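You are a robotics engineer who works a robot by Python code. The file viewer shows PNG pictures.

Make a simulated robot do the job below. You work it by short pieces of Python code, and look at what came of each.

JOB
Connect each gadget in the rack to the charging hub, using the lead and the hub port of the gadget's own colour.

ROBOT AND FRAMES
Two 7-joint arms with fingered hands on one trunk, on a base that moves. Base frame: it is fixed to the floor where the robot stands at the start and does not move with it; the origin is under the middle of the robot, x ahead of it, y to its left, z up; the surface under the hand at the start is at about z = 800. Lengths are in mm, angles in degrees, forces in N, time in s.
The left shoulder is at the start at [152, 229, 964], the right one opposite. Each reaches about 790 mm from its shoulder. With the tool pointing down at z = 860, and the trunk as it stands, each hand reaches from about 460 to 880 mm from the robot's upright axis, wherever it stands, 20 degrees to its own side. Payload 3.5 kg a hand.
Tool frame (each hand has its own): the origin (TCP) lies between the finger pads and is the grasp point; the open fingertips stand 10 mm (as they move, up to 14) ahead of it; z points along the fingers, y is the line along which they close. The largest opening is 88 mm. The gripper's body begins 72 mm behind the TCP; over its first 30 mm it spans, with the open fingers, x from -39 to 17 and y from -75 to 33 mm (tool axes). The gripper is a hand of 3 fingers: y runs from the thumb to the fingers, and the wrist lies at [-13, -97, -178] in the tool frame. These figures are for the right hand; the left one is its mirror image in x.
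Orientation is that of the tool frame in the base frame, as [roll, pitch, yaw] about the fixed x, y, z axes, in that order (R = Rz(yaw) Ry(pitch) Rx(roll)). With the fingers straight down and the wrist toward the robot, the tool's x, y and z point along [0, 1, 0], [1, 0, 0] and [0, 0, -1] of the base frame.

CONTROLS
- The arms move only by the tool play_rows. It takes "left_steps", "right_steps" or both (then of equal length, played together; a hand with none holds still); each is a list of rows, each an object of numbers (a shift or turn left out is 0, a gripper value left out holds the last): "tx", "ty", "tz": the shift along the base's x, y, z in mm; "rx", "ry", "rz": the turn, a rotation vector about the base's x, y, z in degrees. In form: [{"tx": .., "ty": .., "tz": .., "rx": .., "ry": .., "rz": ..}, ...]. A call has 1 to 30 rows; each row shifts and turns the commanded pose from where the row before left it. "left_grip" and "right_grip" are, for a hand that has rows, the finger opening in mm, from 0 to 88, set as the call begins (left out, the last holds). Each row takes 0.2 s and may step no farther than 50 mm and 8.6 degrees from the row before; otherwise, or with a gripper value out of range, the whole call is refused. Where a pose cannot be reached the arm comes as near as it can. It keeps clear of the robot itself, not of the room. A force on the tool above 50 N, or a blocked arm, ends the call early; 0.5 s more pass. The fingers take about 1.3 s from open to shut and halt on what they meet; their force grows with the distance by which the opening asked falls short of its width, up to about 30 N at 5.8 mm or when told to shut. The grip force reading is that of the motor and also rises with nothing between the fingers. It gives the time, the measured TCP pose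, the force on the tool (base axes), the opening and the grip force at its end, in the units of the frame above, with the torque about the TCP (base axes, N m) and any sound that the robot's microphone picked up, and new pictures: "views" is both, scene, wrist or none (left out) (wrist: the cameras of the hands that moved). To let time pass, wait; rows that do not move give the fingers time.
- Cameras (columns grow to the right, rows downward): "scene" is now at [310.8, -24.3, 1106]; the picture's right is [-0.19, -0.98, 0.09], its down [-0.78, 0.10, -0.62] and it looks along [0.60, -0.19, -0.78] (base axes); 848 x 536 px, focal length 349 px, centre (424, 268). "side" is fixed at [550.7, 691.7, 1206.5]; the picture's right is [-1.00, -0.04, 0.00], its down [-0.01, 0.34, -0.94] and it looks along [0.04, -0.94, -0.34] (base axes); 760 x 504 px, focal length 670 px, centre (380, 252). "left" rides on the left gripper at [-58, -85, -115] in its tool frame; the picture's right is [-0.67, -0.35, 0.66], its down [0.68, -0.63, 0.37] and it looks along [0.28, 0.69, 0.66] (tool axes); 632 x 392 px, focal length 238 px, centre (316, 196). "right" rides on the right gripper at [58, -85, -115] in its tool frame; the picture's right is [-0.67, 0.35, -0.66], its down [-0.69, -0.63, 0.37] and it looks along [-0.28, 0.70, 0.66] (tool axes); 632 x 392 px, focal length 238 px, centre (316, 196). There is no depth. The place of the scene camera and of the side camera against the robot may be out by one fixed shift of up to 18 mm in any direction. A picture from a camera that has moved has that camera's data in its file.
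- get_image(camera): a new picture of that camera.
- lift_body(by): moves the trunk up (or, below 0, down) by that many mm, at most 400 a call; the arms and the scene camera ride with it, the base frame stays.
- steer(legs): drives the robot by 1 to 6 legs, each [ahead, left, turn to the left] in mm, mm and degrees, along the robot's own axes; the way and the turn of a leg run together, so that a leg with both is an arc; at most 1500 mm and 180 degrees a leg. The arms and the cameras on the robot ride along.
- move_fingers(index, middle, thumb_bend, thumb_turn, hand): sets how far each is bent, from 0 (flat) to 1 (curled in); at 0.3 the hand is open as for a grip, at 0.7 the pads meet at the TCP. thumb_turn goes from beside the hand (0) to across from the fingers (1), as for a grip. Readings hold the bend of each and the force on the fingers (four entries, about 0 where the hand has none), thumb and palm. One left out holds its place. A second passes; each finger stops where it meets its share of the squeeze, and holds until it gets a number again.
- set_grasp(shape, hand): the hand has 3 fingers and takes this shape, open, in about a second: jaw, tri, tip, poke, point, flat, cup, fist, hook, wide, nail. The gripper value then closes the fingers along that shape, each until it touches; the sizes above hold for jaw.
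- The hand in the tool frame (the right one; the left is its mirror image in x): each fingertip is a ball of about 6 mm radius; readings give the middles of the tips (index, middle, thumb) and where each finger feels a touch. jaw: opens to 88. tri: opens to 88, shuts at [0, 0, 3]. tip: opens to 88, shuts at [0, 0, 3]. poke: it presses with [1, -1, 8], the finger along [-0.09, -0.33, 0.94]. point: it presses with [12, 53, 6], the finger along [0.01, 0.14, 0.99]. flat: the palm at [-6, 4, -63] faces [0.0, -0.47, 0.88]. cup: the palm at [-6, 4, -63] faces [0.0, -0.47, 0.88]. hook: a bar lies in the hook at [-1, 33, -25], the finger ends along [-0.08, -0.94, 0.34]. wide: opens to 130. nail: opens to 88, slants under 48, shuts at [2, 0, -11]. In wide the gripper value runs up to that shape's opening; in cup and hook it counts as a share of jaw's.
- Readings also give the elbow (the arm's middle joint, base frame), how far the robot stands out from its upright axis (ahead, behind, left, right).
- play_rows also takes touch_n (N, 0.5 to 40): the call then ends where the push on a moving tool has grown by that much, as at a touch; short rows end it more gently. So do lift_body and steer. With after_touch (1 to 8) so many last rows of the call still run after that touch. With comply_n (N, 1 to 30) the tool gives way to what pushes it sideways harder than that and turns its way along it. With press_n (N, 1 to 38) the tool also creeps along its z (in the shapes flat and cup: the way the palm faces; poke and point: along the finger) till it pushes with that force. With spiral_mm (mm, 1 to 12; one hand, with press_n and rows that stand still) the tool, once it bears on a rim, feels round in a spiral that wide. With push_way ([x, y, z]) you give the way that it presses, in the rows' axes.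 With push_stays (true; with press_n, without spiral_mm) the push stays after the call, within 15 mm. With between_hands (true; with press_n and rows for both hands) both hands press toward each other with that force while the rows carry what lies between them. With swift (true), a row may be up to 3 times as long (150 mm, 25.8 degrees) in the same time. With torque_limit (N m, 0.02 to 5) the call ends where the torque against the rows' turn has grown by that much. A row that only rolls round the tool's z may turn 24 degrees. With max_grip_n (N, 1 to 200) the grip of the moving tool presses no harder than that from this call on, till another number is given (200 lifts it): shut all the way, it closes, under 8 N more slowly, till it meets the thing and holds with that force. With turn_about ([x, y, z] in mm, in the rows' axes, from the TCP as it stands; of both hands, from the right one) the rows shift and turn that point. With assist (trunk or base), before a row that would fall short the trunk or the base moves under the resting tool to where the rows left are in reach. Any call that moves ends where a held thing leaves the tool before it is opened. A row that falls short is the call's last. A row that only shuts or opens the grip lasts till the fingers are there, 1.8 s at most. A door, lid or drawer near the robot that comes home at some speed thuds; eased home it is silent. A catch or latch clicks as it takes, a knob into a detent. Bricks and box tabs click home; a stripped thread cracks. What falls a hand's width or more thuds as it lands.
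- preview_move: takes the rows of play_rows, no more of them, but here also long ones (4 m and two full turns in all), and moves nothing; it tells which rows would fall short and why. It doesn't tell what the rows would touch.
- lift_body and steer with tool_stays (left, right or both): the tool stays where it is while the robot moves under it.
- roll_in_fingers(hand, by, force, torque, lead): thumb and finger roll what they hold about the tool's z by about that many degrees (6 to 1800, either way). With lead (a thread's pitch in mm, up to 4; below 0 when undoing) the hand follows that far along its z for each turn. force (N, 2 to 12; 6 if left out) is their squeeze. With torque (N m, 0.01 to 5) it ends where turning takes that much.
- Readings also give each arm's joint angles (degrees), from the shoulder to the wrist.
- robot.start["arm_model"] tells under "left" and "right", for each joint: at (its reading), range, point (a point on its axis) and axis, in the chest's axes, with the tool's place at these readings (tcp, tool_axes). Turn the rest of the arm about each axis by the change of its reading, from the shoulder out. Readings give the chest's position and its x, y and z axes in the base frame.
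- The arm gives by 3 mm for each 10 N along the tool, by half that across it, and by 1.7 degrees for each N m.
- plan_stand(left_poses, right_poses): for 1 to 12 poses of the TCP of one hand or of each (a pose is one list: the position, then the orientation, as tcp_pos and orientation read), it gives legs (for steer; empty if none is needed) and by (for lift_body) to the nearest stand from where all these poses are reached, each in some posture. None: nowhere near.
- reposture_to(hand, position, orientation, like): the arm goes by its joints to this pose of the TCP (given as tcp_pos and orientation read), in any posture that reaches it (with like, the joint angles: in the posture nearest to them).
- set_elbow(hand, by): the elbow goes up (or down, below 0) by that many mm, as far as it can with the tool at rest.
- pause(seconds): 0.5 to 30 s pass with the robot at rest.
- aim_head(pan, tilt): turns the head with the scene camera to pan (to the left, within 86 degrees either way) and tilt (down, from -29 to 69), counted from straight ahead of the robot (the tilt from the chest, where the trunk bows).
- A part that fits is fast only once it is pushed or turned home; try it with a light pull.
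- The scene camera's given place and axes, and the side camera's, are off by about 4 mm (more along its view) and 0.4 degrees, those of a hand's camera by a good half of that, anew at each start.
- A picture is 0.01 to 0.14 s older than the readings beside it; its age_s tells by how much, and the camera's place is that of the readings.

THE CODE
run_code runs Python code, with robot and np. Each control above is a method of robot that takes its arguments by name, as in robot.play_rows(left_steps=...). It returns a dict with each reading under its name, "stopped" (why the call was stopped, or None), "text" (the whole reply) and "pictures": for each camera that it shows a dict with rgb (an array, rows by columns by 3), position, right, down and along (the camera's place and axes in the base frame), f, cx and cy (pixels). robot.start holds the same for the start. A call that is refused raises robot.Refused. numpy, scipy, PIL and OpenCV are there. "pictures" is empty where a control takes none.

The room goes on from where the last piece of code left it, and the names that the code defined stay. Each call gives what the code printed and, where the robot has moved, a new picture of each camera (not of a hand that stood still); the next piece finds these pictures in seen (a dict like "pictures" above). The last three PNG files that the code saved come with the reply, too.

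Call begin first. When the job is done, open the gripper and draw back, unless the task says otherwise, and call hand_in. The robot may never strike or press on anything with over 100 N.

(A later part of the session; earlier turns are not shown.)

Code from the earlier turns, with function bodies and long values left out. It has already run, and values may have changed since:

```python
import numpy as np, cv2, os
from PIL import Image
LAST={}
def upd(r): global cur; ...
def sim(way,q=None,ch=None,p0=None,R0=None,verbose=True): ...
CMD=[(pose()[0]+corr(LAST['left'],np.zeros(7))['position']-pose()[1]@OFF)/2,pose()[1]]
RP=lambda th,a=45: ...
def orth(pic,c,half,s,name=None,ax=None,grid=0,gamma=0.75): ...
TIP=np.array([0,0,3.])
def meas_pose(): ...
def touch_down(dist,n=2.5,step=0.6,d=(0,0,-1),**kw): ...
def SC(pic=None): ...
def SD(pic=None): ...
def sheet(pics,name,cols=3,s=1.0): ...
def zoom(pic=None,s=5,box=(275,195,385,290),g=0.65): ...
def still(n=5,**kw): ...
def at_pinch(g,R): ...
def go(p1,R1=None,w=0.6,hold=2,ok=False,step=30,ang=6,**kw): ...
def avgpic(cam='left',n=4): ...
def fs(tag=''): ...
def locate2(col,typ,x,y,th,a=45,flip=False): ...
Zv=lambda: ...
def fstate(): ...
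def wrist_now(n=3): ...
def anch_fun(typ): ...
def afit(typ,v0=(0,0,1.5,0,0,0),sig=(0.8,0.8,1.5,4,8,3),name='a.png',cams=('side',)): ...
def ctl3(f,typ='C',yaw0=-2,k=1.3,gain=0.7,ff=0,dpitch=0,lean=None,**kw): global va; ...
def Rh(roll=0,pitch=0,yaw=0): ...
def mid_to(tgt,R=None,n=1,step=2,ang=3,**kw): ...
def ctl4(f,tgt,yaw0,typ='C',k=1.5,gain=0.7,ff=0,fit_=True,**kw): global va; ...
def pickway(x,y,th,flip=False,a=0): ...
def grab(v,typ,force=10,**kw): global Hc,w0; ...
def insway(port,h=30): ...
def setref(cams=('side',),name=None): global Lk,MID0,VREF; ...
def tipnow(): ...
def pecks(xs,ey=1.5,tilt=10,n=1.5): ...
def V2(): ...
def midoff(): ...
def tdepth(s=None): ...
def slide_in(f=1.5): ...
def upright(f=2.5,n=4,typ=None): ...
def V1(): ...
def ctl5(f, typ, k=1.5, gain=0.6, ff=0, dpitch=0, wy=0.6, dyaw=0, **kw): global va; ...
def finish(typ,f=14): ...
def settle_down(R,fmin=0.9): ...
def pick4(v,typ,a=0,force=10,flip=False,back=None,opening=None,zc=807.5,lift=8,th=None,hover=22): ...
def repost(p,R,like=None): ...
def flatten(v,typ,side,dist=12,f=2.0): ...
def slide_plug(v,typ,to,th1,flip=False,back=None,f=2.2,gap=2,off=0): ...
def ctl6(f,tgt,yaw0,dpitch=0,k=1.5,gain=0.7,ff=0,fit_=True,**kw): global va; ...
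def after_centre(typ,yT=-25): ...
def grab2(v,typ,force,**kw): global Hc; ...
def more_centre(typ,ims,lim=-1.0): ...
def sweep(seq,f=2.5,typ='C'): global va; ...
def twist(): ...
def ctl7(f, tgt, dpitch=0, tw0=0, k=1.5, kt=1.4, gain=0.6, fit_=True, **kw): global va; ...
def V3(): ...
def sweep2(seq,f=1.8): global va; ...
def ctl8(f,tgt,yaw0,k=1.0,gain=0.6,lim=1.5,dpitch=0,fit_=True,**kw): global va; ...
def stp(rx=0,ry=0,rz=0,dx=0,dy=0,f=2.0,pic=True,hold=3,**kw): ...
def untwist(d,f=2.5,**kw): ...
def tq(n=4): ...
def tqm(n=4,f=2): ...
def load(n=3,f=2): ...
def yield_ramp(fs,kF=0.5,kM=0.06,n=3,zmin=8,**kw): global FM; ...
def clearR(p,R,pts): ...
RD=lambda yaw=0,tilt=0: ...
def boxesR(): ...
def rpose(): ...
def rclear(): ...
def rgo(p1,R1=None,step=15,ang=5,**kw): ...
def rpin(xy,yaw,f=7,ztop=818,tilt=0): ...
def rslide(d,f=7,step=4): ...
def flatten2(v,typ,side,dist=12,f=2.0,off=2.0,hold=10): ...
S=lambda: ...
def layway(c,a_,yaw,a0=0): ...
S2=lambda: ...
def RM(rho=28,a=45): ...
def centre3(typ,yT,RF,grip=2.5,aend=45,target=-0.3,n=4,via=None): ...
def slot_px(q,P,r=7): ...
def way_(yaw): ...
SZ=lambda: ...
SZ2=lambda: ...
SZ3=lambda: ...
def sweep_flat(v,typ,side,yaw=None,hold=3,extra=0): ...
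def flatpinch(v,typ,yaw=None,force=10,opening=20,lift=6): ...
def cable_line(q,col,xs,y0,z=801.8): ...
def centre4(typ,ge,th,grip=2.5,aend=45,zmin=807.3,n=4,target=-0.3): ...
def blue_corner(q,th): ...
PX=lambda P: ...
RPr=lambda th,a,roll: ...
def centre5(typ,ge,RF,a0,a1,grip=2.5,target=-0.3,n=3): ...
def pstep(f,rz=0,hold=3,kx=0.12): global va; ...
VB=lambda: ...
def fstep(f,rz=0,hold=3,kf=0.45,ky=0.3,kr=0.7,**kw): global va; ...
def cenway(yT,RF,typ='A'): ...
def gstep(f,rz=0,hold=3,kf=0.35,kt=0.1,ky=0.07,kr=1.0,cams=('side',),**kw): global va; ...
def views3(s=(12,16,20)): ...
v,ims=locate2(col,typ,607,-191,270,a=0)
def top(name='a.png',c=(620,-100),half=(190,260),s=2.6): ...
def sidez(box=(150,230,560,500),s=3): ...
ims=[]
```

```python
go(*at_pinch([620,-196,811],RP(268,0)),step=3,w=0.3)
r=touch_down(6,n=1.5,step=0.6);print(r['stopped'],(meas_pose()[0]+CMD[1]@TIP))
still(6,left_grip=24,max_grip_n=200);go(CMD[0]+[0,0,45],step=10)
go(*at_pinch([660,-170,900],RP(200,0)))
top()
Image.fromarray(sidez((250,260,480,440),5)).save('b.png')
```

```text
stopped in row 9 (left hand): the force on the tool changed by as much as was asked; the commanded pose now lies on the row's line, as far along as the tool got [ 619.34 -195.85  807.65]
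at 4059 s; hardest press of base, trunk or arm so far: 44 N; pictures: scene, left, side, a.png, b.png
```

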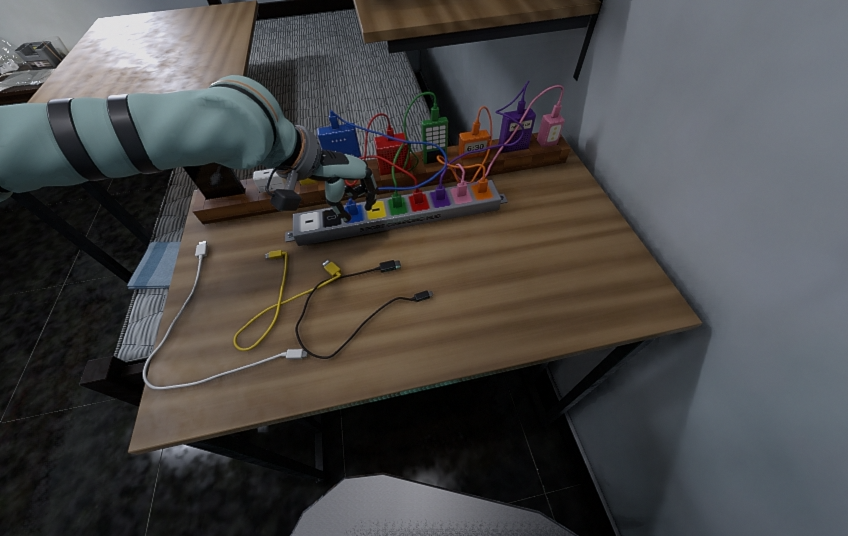

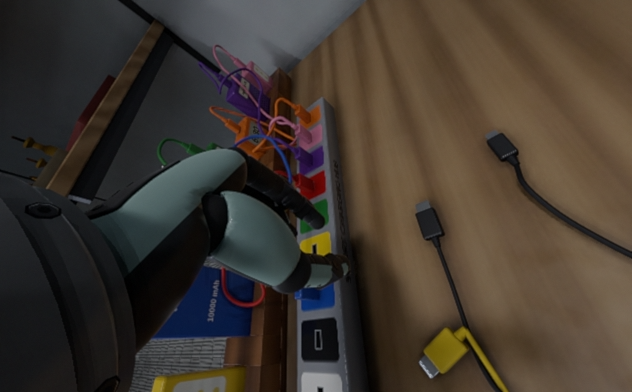

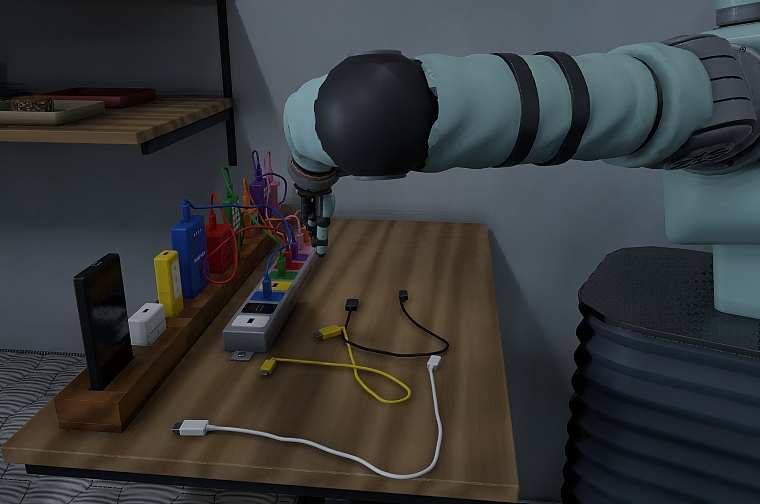

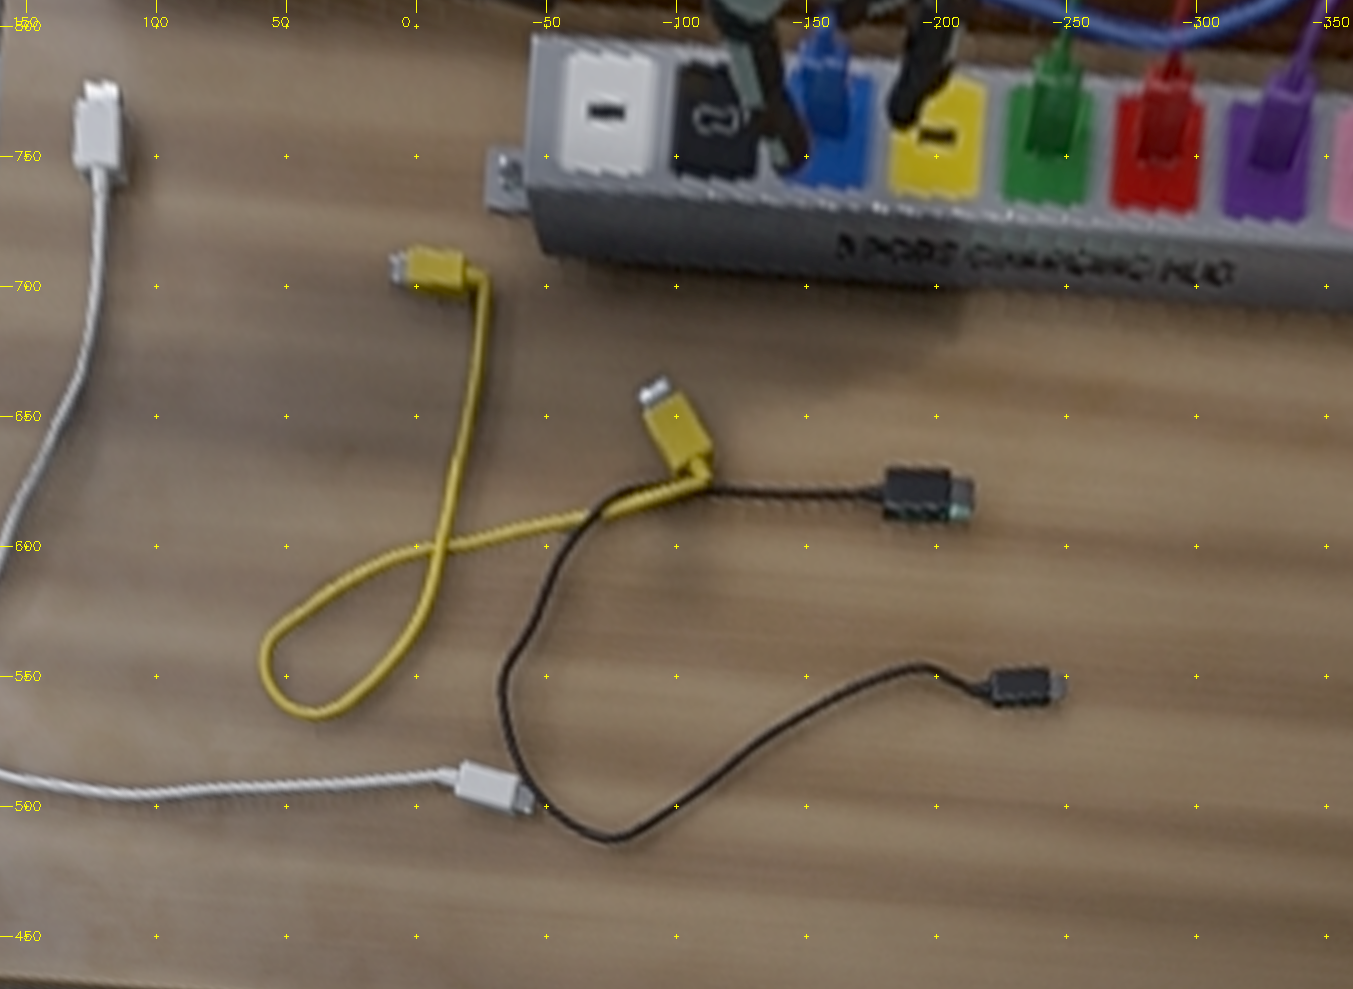

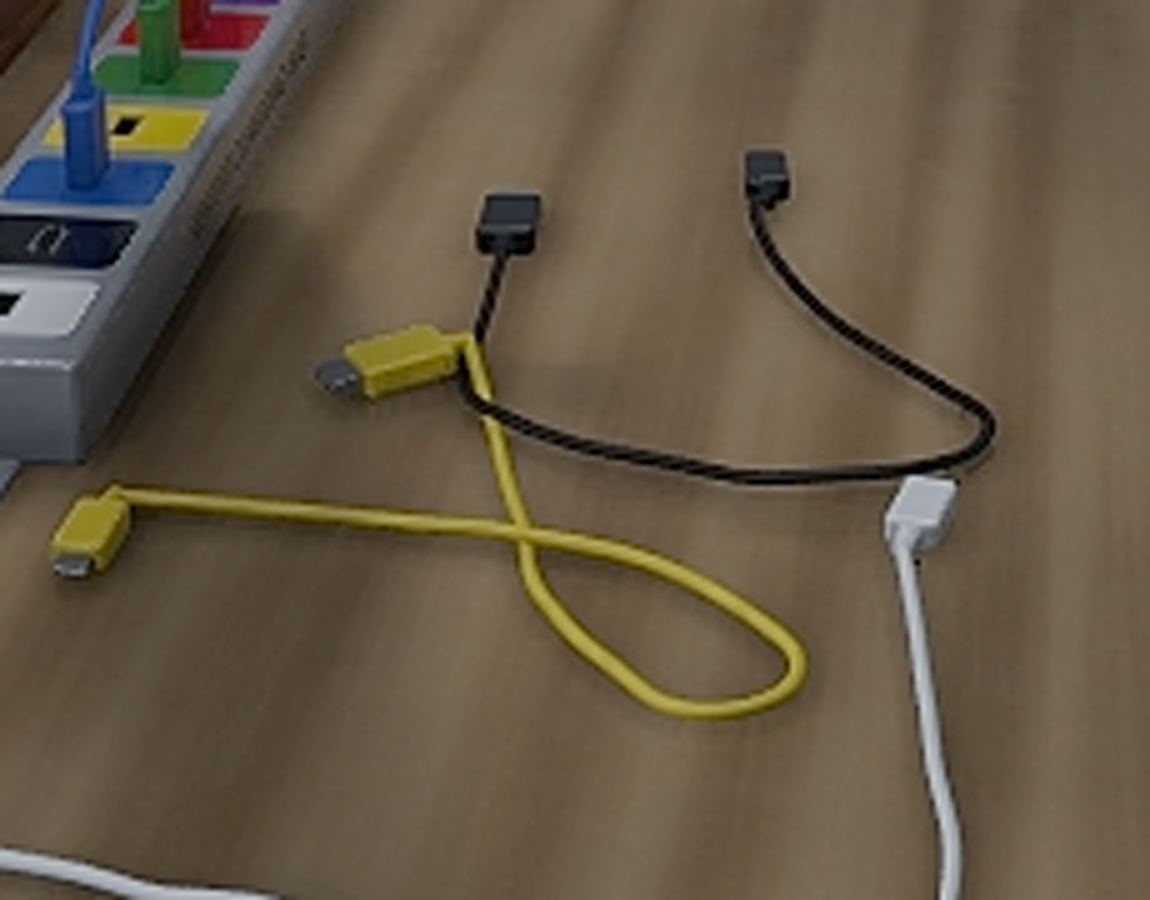

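```python
col,typ,port='yellow','A','hyellow'
way=pickway(657,-94,27,flip=True)+[at_pinch([640,-115,822],RP(170,0)),at_pinch([618,-130,822],RP(130,0)),at_pinch([590,-135,818],RP(92,0)),at_pinch([590,-135,808],RP(85,0))]
_=sim(way)
v,ims=locate2(col,typ,657,-94,27,a=0,flip=True)
sheet(ims+[LAST['left']],'a.png',2);print(cur['left_joint angles'])
```

```text
[645.42 -99.9  860.5 ] q [ 62.  88. -69. 121.  79. -42.  36.] err 0.0 elb [ 531.  251. 1133.] (50.7, 'hub', 'h12')
   [645.42 -99.9  810.5 ] q [ 57.  83. -70. 118.  69. -38.  38.] err 0.0 elb [ 536.  244. 1104.] (13.5, 'table', 'h12')
   [ 640. -115.  825.] q [ 64.  79. -72. 105. 123. -46. -34.] err 0.1 elb [ 552.  220. 1105.] (13.5, 'table', 'h12')
   [ 618. -130.  825.] q [ 67.  67. -69.  93. 143. -79. -62.] err 0.1 elb [ 574.  169. 1080.] (13.5, 'table', 'h12')
   [ 590. -135.  821.] q [  73.   58.  -73.   88.  151. -105.  -76.] err 0.1 elb [ 588.  115. 1072.] (13.5, 'table', 'h12')
   [ 590. -135.  811.] q [  73.   55.  -74.   86.  151. -109.  -79.] err 0.1 elb [ 589.  103. 1066.] (13.5, 'table', 'h12')
detect 0.83 [651.6 -98.4] 32
fit6 [651.13 -98.2  805.18  29.56   4.61  -1.97] sd [0.14 0.19 0.43 0.36 0.59 0.59] shifts [-0.03  0.16 -0.32 -0.49  1.46 -0.21]
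[62.7, 88.9, -69.3, 114.1, 89.6, -38.7, 21.0]
at 4060 s; hardest press of base, trunk or arm so far: 44 N; pictures: scene, left, side, a.png
```

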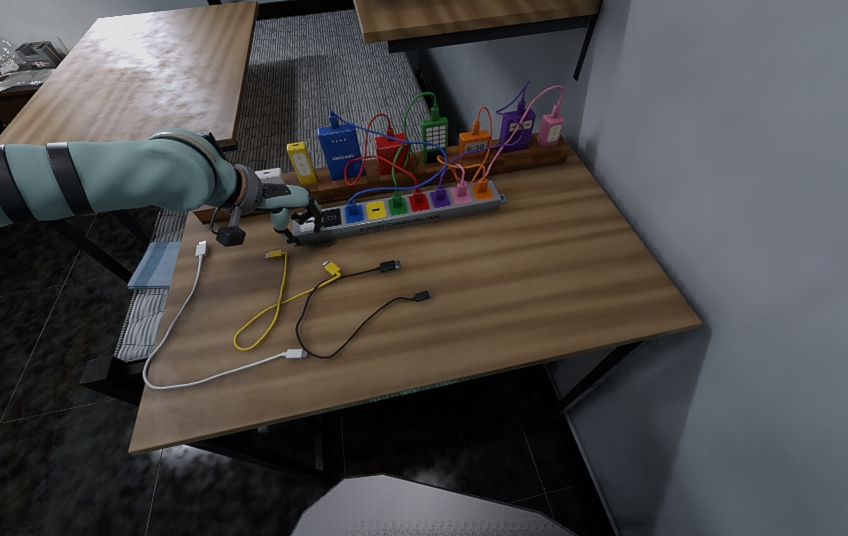

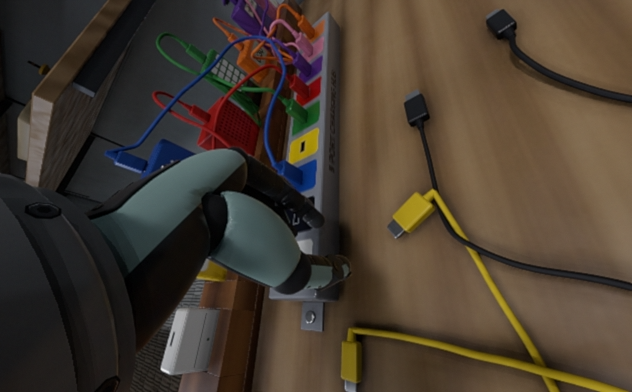

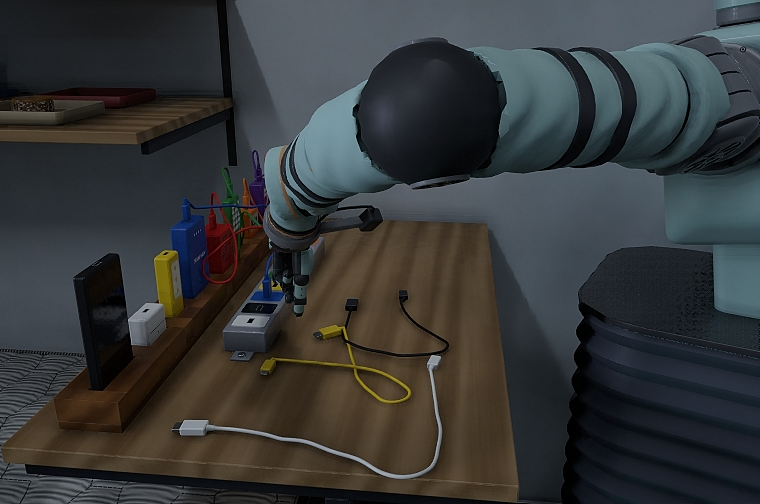

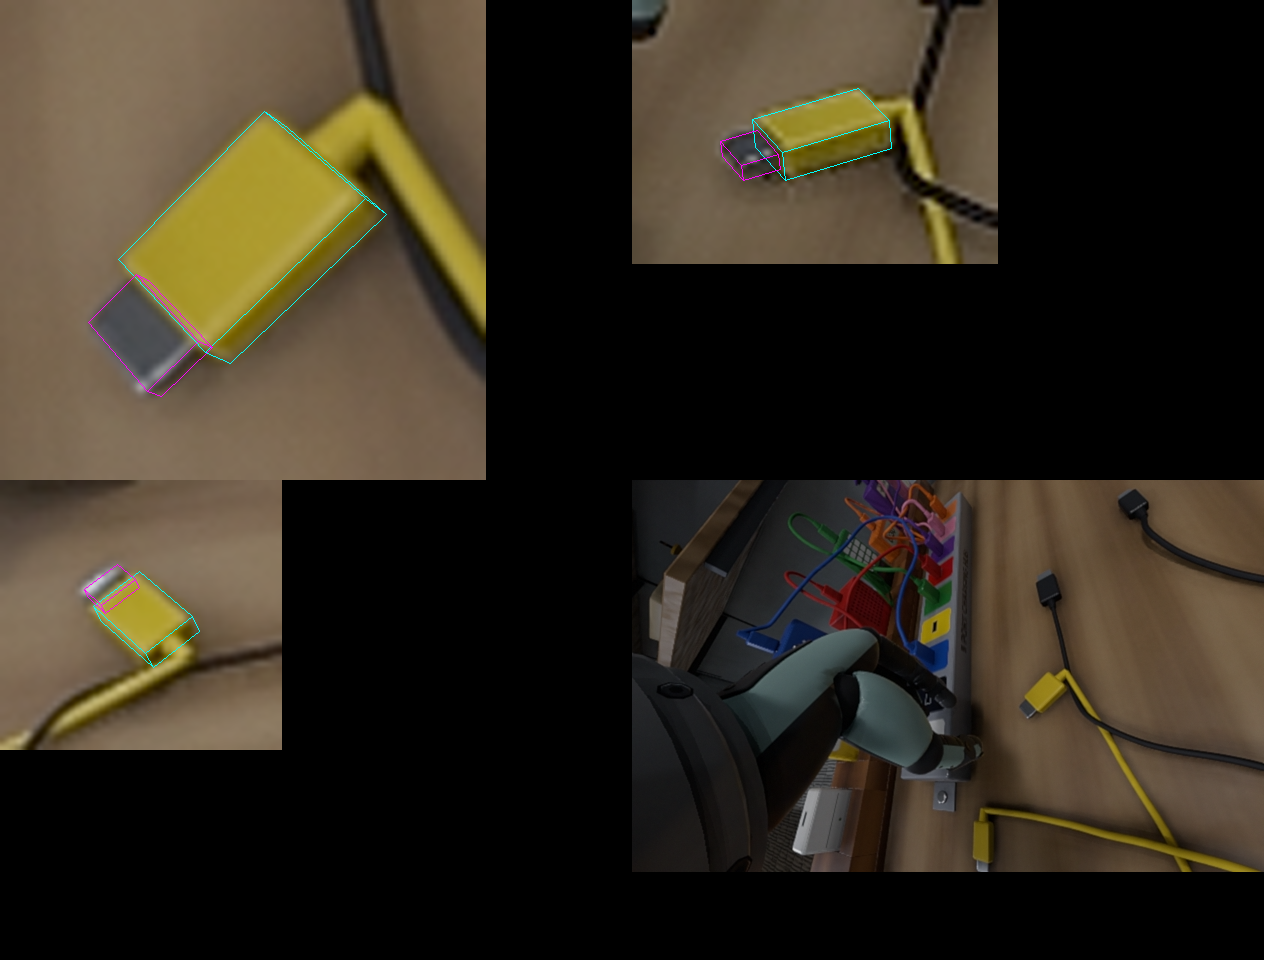

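```python
pick4(v,'A',a=0,flip=True,force=10,opening=24,back=11.5)
ims=[sidez((250,260,480,400),3)]
for g,yw in (([638,-116,821],180),([622,-128,823],145),([600,-136,822],110),([582,-138,816],88)):
    go(*at_pinch(g,RP(yw,0)),step=6,ang=5,w=0.3);ims.append(sidez((250,260,480,400),3));fs('sw')
ims.append(Zv())
sheet(ims,'a.png',2);print(cur['left_joint angles'])
```

```text
down: pinch z 807.0 [-0.02, 0.31, 3.67] [3.4, 0.0, 0.0, 0.0, 0.0, 0.0]
shut t 4072.2 ff 13.2 10.3 gf 9.6 w 10.7 tips [0.3, 10.9, 4.0] [0.6, -12.4, 3.4] bend [0.64, 1.0, 0.64, 1.0]
lifted t 4073.3 ff 10.3 10.3 gf 10.1 w 10.7 tips [0.3, 10.9, 4.0] [0.6, -12.4, 3.4] bend [0.64, 1.0, 0.64, 1.0]
sw t 4075.2 ff 10.2 10.3 gf 9.8 w 10.7 tips [0.3, 10.9, 4.0] [0.6, -12.4, 3.4] bend [0.64, 1.0, 0.64, 1.0]
sw t 4077.2 ff 10.1 10.2 gf 10.5 w 10.7 tips [0.3, 10.9, 4.0] [0.6, -12.4, 3.4] bend [0.64, 1.0, 0.64, 1.0]
sw t 4079.0 ff 10.4 10.5 gf 10.3 w 10.7 tips [0.3, 10.9, 4.0] [-0.2, -12.9, 1.9] bend [0.64, 1.0, 0.64, 1.0]
sw t 4080.5 ff 10.6 10.7 gf 10.1 w 10.7 tips [0.3, 10.9, 4.0] [-1.0, -13.3, 2.3] bend [0.64, 1.0, 0.64, 1.0]
[71.4, 56.2, -71.0, 89.4, 150.0, -107.9, -75.2]
at 4081 s; hardest press of base, trunk or arm so far: 44 N; pictures: scene, left, side, a.png
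```

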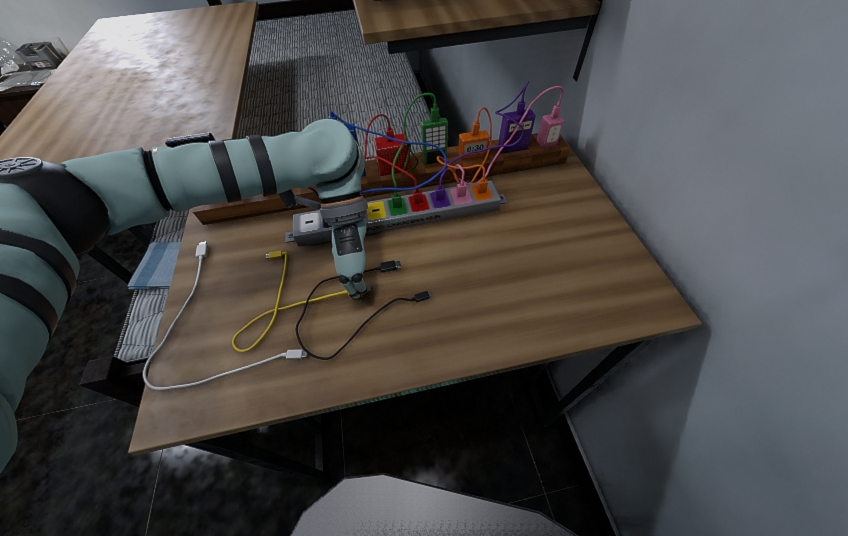

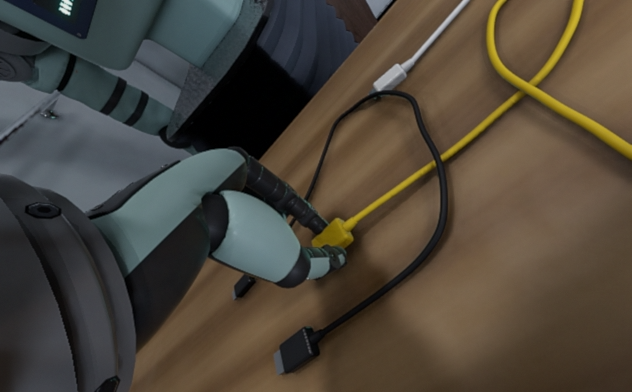

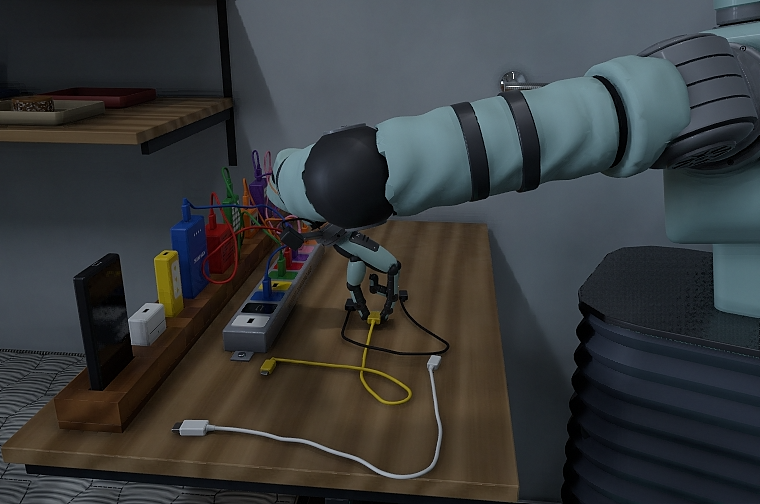

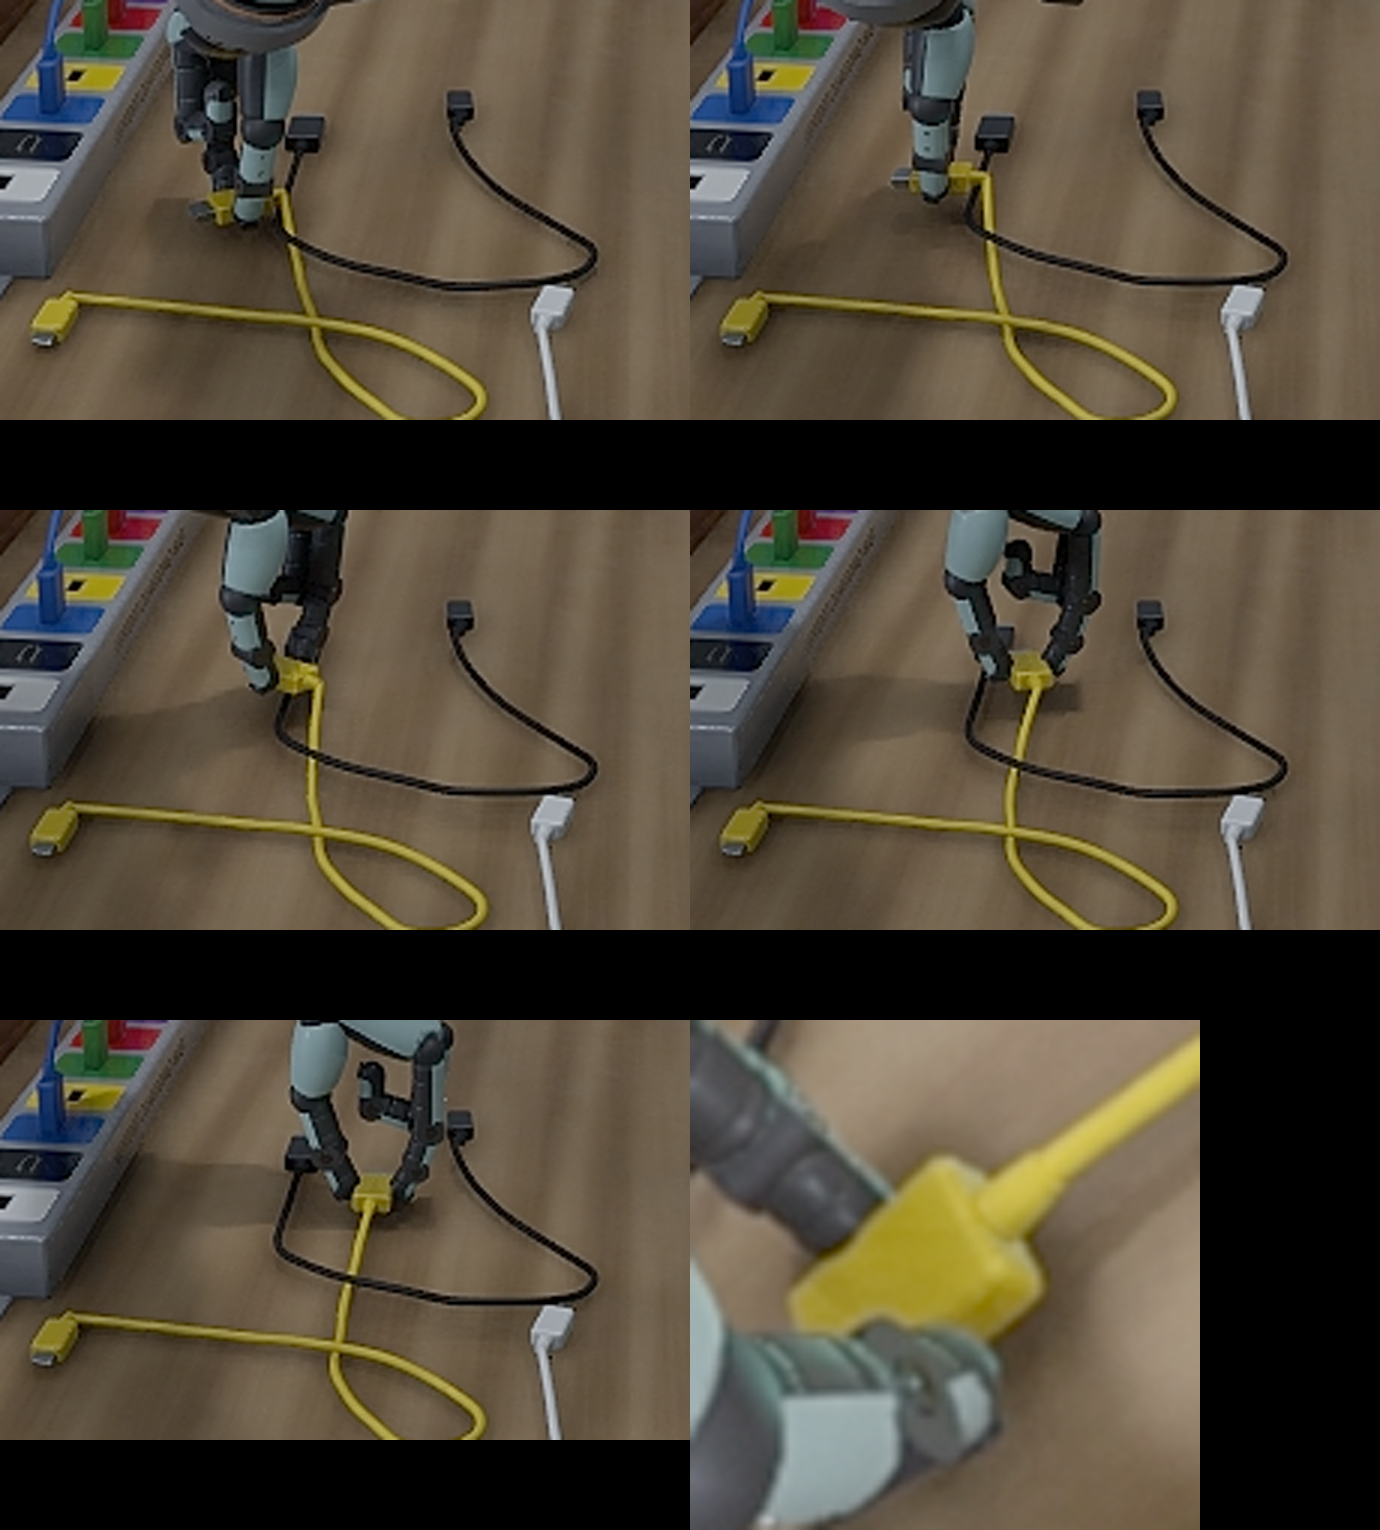

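```python
go(*at_pinch([582,-134,812],RP(88,0)),step=3,w=0.3)
r=touch_down(7,n=1.5,step=0.6);print(r['stopped'],(meas_pose()[0]+CMD[1]@TIP))
still(4,left_grip=0,max_grip_n=2)
still(6,left_grip=24,max_grip_n=200);go(CMD[0]+[0,0,45],step=10)
go(*at_pinch([640,-170,910],RP(150,0)))
go(*at_pinch([660,-190,910],RP(200,0)))
top()
Image.fromarray(sidez((250,260,480,440),5)).save('b.png')
```

```text
stopped in row 11 (left hand): the force on the tool changed by as much as was asked; the commanded pose now lies on the row's line, as far along as the tool got [ 582.51 -132.55  807.4 ]
at 4095 s; hardest press of base, trunk or arm so far: 44 N; pictures: scene, left, side, a.png, b.png
```

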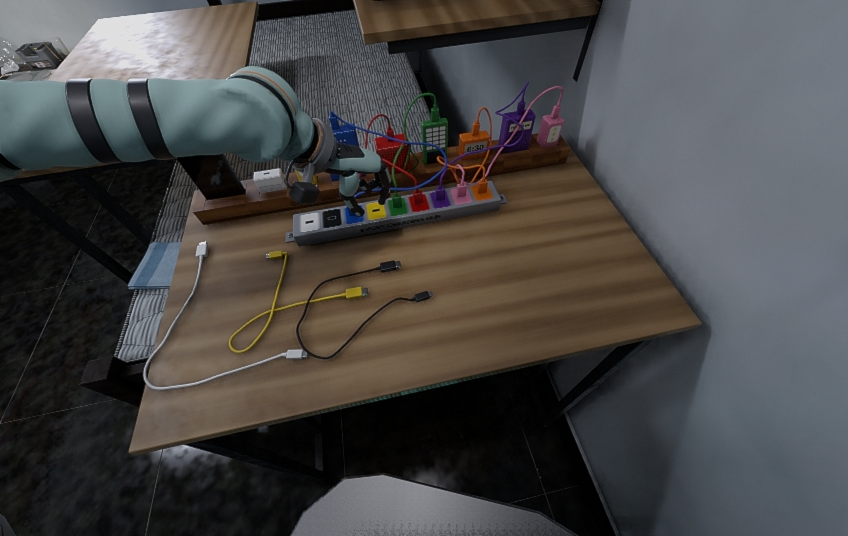

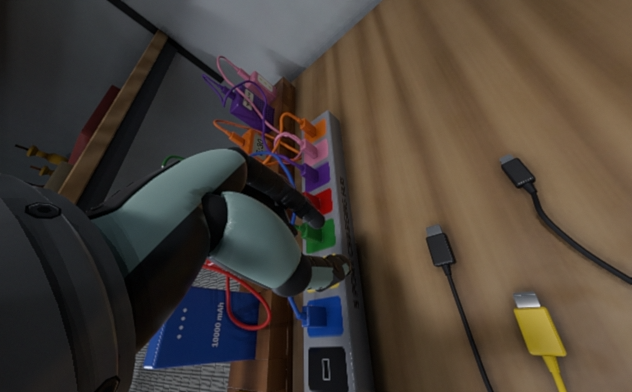

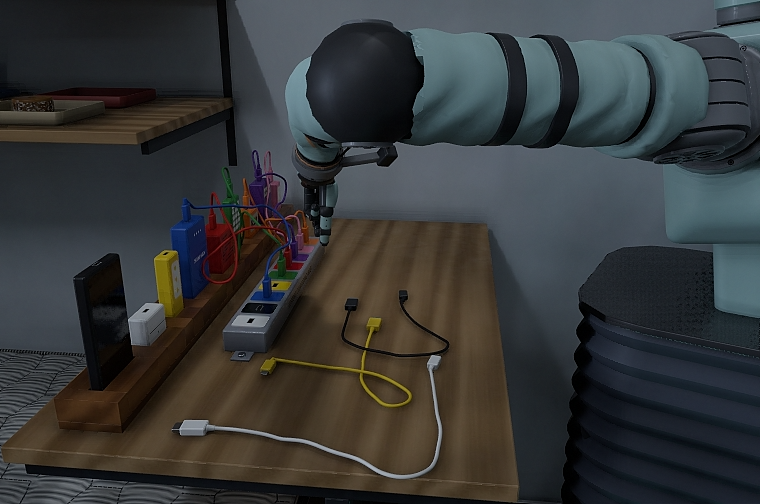

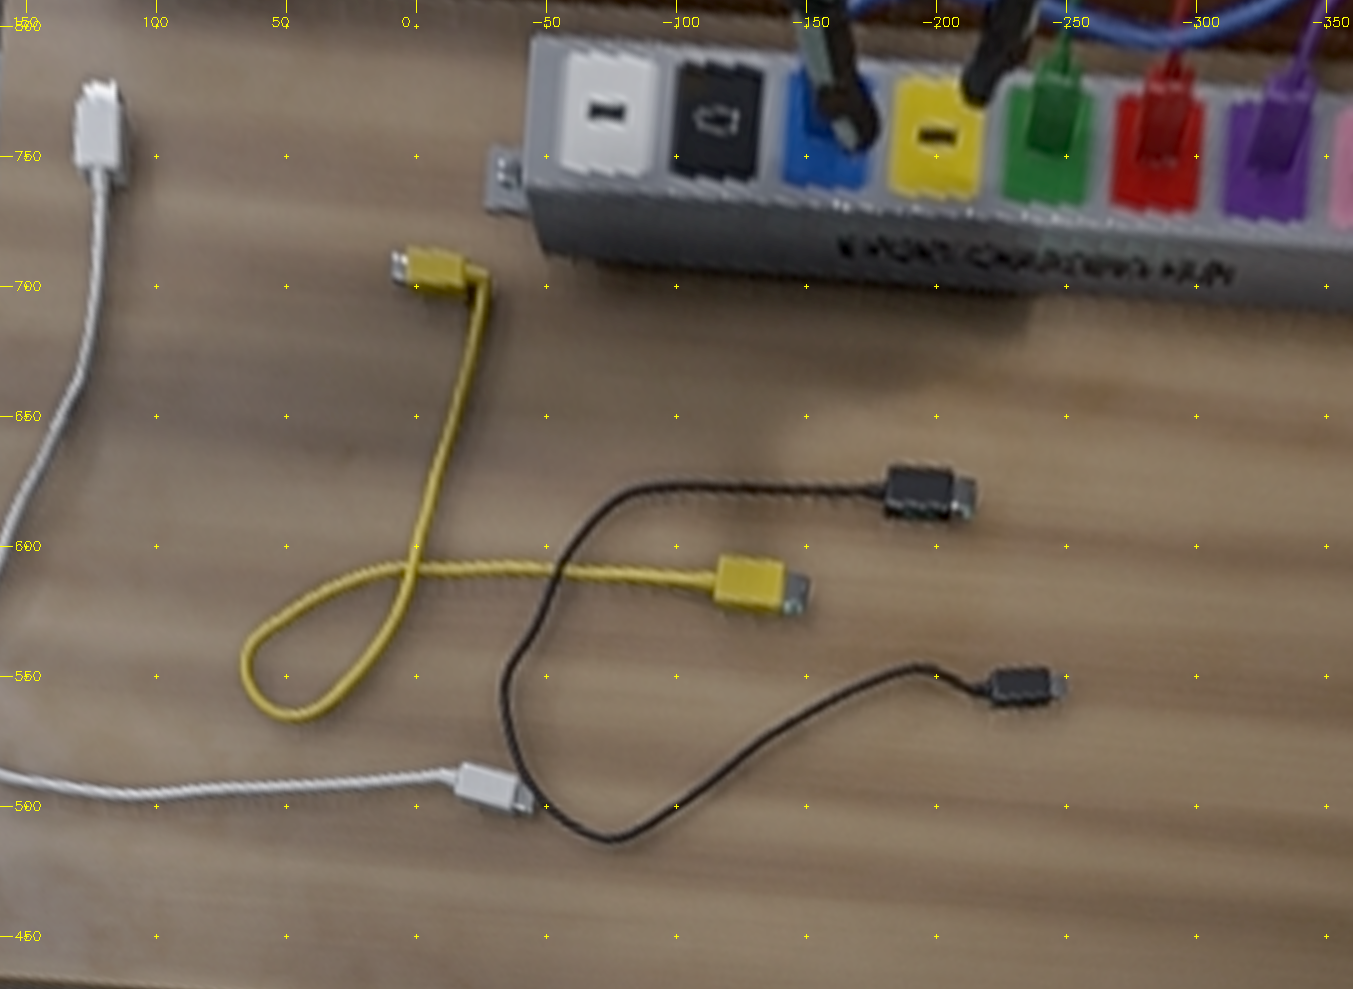

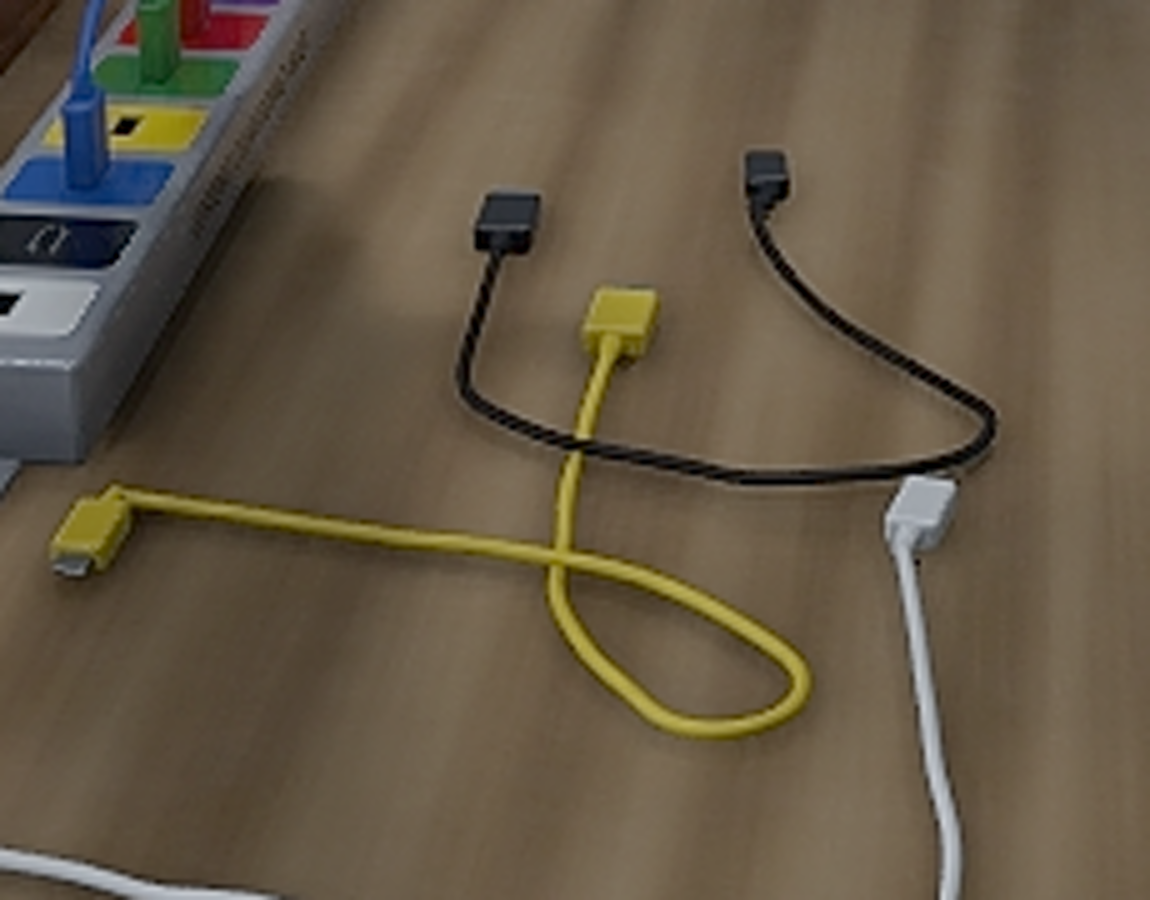

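```python
col,typ,port='black','A','hblack'
go(*at_pinch([630,-180,900],RP(250,0)))
v,ims=locate2(col,typ,620,-206,268,a=0)
grab(v,'A',force=10,opening=23)
ims=[]
for g in ([620,-200,850],[615,-240,875],[610,-300,875],[605,-350,860]):
    go(*at_pinch(g,RP(265,0)),step=10,w=0.3);ims.append(sidez((280,220,480,390),3));fs('sw')
ims.append(Zv())
sheet(ims,'a.png',3)
```

```text
detect 0.8 [ 618.8 -209.3] 268
fit6 [ 619.1  -209.29  803.97  265.6    -2.62   -2.1 ] sd [0.22 0.07 0.39 0.3  0.44 0.58] shifts [-1.49 -0.46  0.98 -0.44  1.96 -0.5 ]
down: pinch z 808.1 [-0.55, -0.11, 2.01] [1.1, 0.0, 0.0, 0.0, 0.1, 0.0]
shut t 4109.8 ff 10.9 9.8 gf 10.4 w 11.3 tips [0.0, 10.1, 3.0] [-0.8, -14.7, 2.0] bend [0.65, 1.0, 0.63, 1.0]
lifted t 4110.9 ff 9.7 9.7 gf 10.1 w 11.0 tips [0.2, 11.0, 2.6] [-0.8, -14.7, 2.0] bend [0.65, 1.0, 0.63, 1.0]
hand [ 0.2 -1.3 -2.8 -4.5 -2.5  0.4] [[0.2, 11.0, 2.6], [6.8, -1.9, -49.6], [-0.8, -14.7, 2.0]]
sw t 4112.9 ff 10.1 10.2 gf 10.0 w 11.0 tips [0.8, 11.5, 4.3] [-1.0, -12.5, 2.3] bend [0.65, 1.0, 0.63, 1.0]
sw t 4114.3 ff 10.0 10.0 gf 10.0 w 11.0 tips [0.8, 11.5, 4.3] [-1.0, -12.5, 2.3] bend [0.65, 1.0, 0.63, 1.0]
sw t 4116.0 ff 10.0 10.0 gf 9.6 w 11.0 tips [0.8, 11.5, 4.3] [-1.0, -12.5, 2.3] bend [0.65, 1.0, 0.63, 1.0]
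sw t 4117.7 ff 10.1 9.9 gf 10.1 w 11.0 tips [0.8, 11.5, 4.3] [-1.0, -12.5, 2.3] bend [0.65, 1.0, 0.63, 1.0]
at 4118 s; hardest press of base, trunk or arm so far: 44 N; pictures: scene, left, side, a.png
```

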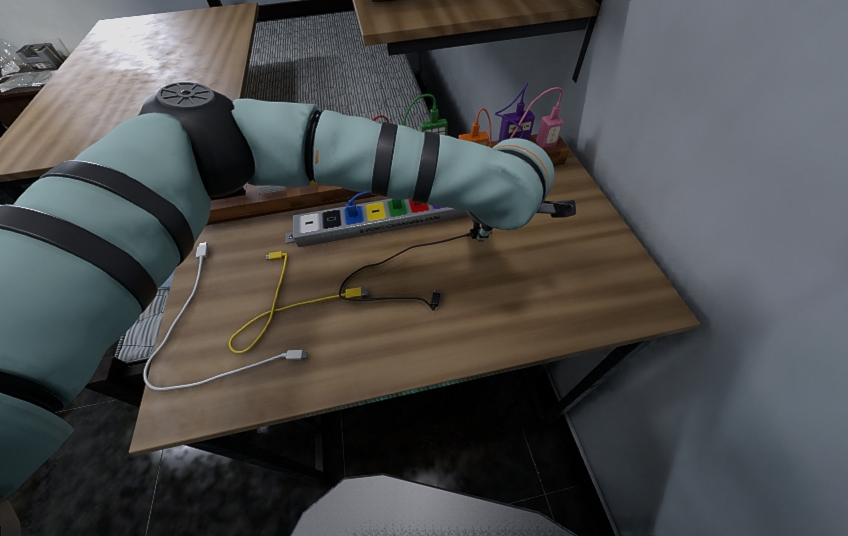

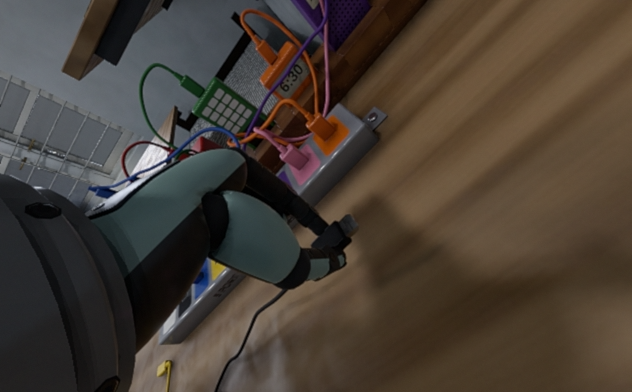

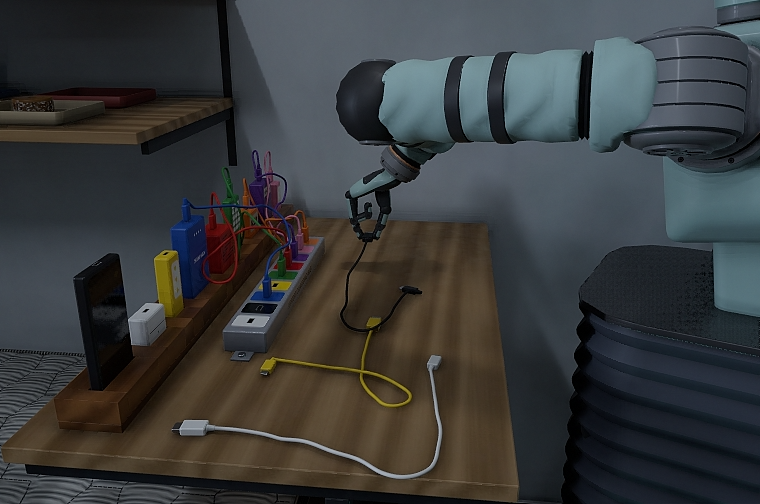

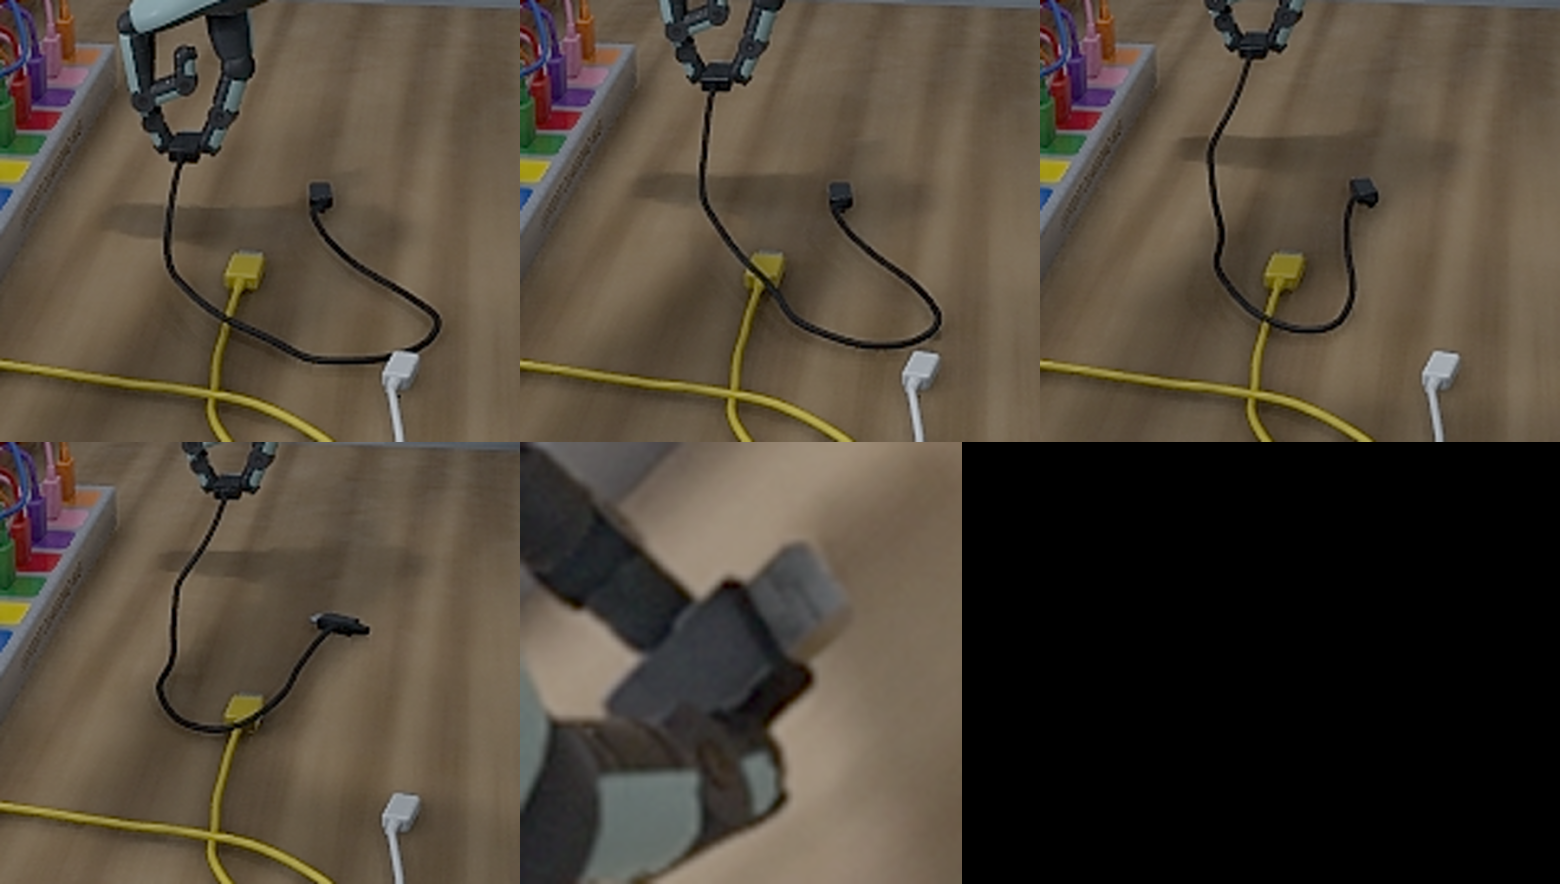

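```python
ims=[]
for g in ([605,-350,915],[600,-385,915],[600,-420,880]):
    go(*at_pinch(g,RP(262,0)),step=10,w=0.3);ims.append(sidez((280,200,480,390),3));fs('sw')
ims.append(Zv())
sheet(ims,'a.png',2);print(cur['left_joint angles']);top('b.png',(580,-220),(150,260))
```

```text
sw t 4119.4 ff 9.2 9.2 gf 9.8 w 10.2 tips [-0.6, 11.4, 3.9] [-1.5, -13.0, 1.9] bend [0.63, 1.0, 0.64, 1.0]
sw t 4121.0 ff 9.7 9.5 gf 10.1 w 10.1 tips [-0.6, 11.4, 3.9] [-1.5, -13.0, 1.9] bend [0.63, 1.0, 0.64, 1.0]
sw t 4122.7 ff 9.6 9.5 gf 10.0 w 10.1 tips [-0.6, 10.9, 3.6] [-1.5, -13.0, 1.9] bend [0.63, 1.0, 0.64, 1.0]
[96.5, 18.4, -82.2, 74.3, 84.3, -103.3, 132.4]
at 4123 s; hardest press of base, trunk or arm so far: 44 N; pictures: scene, left, side, a.png, b.png
```

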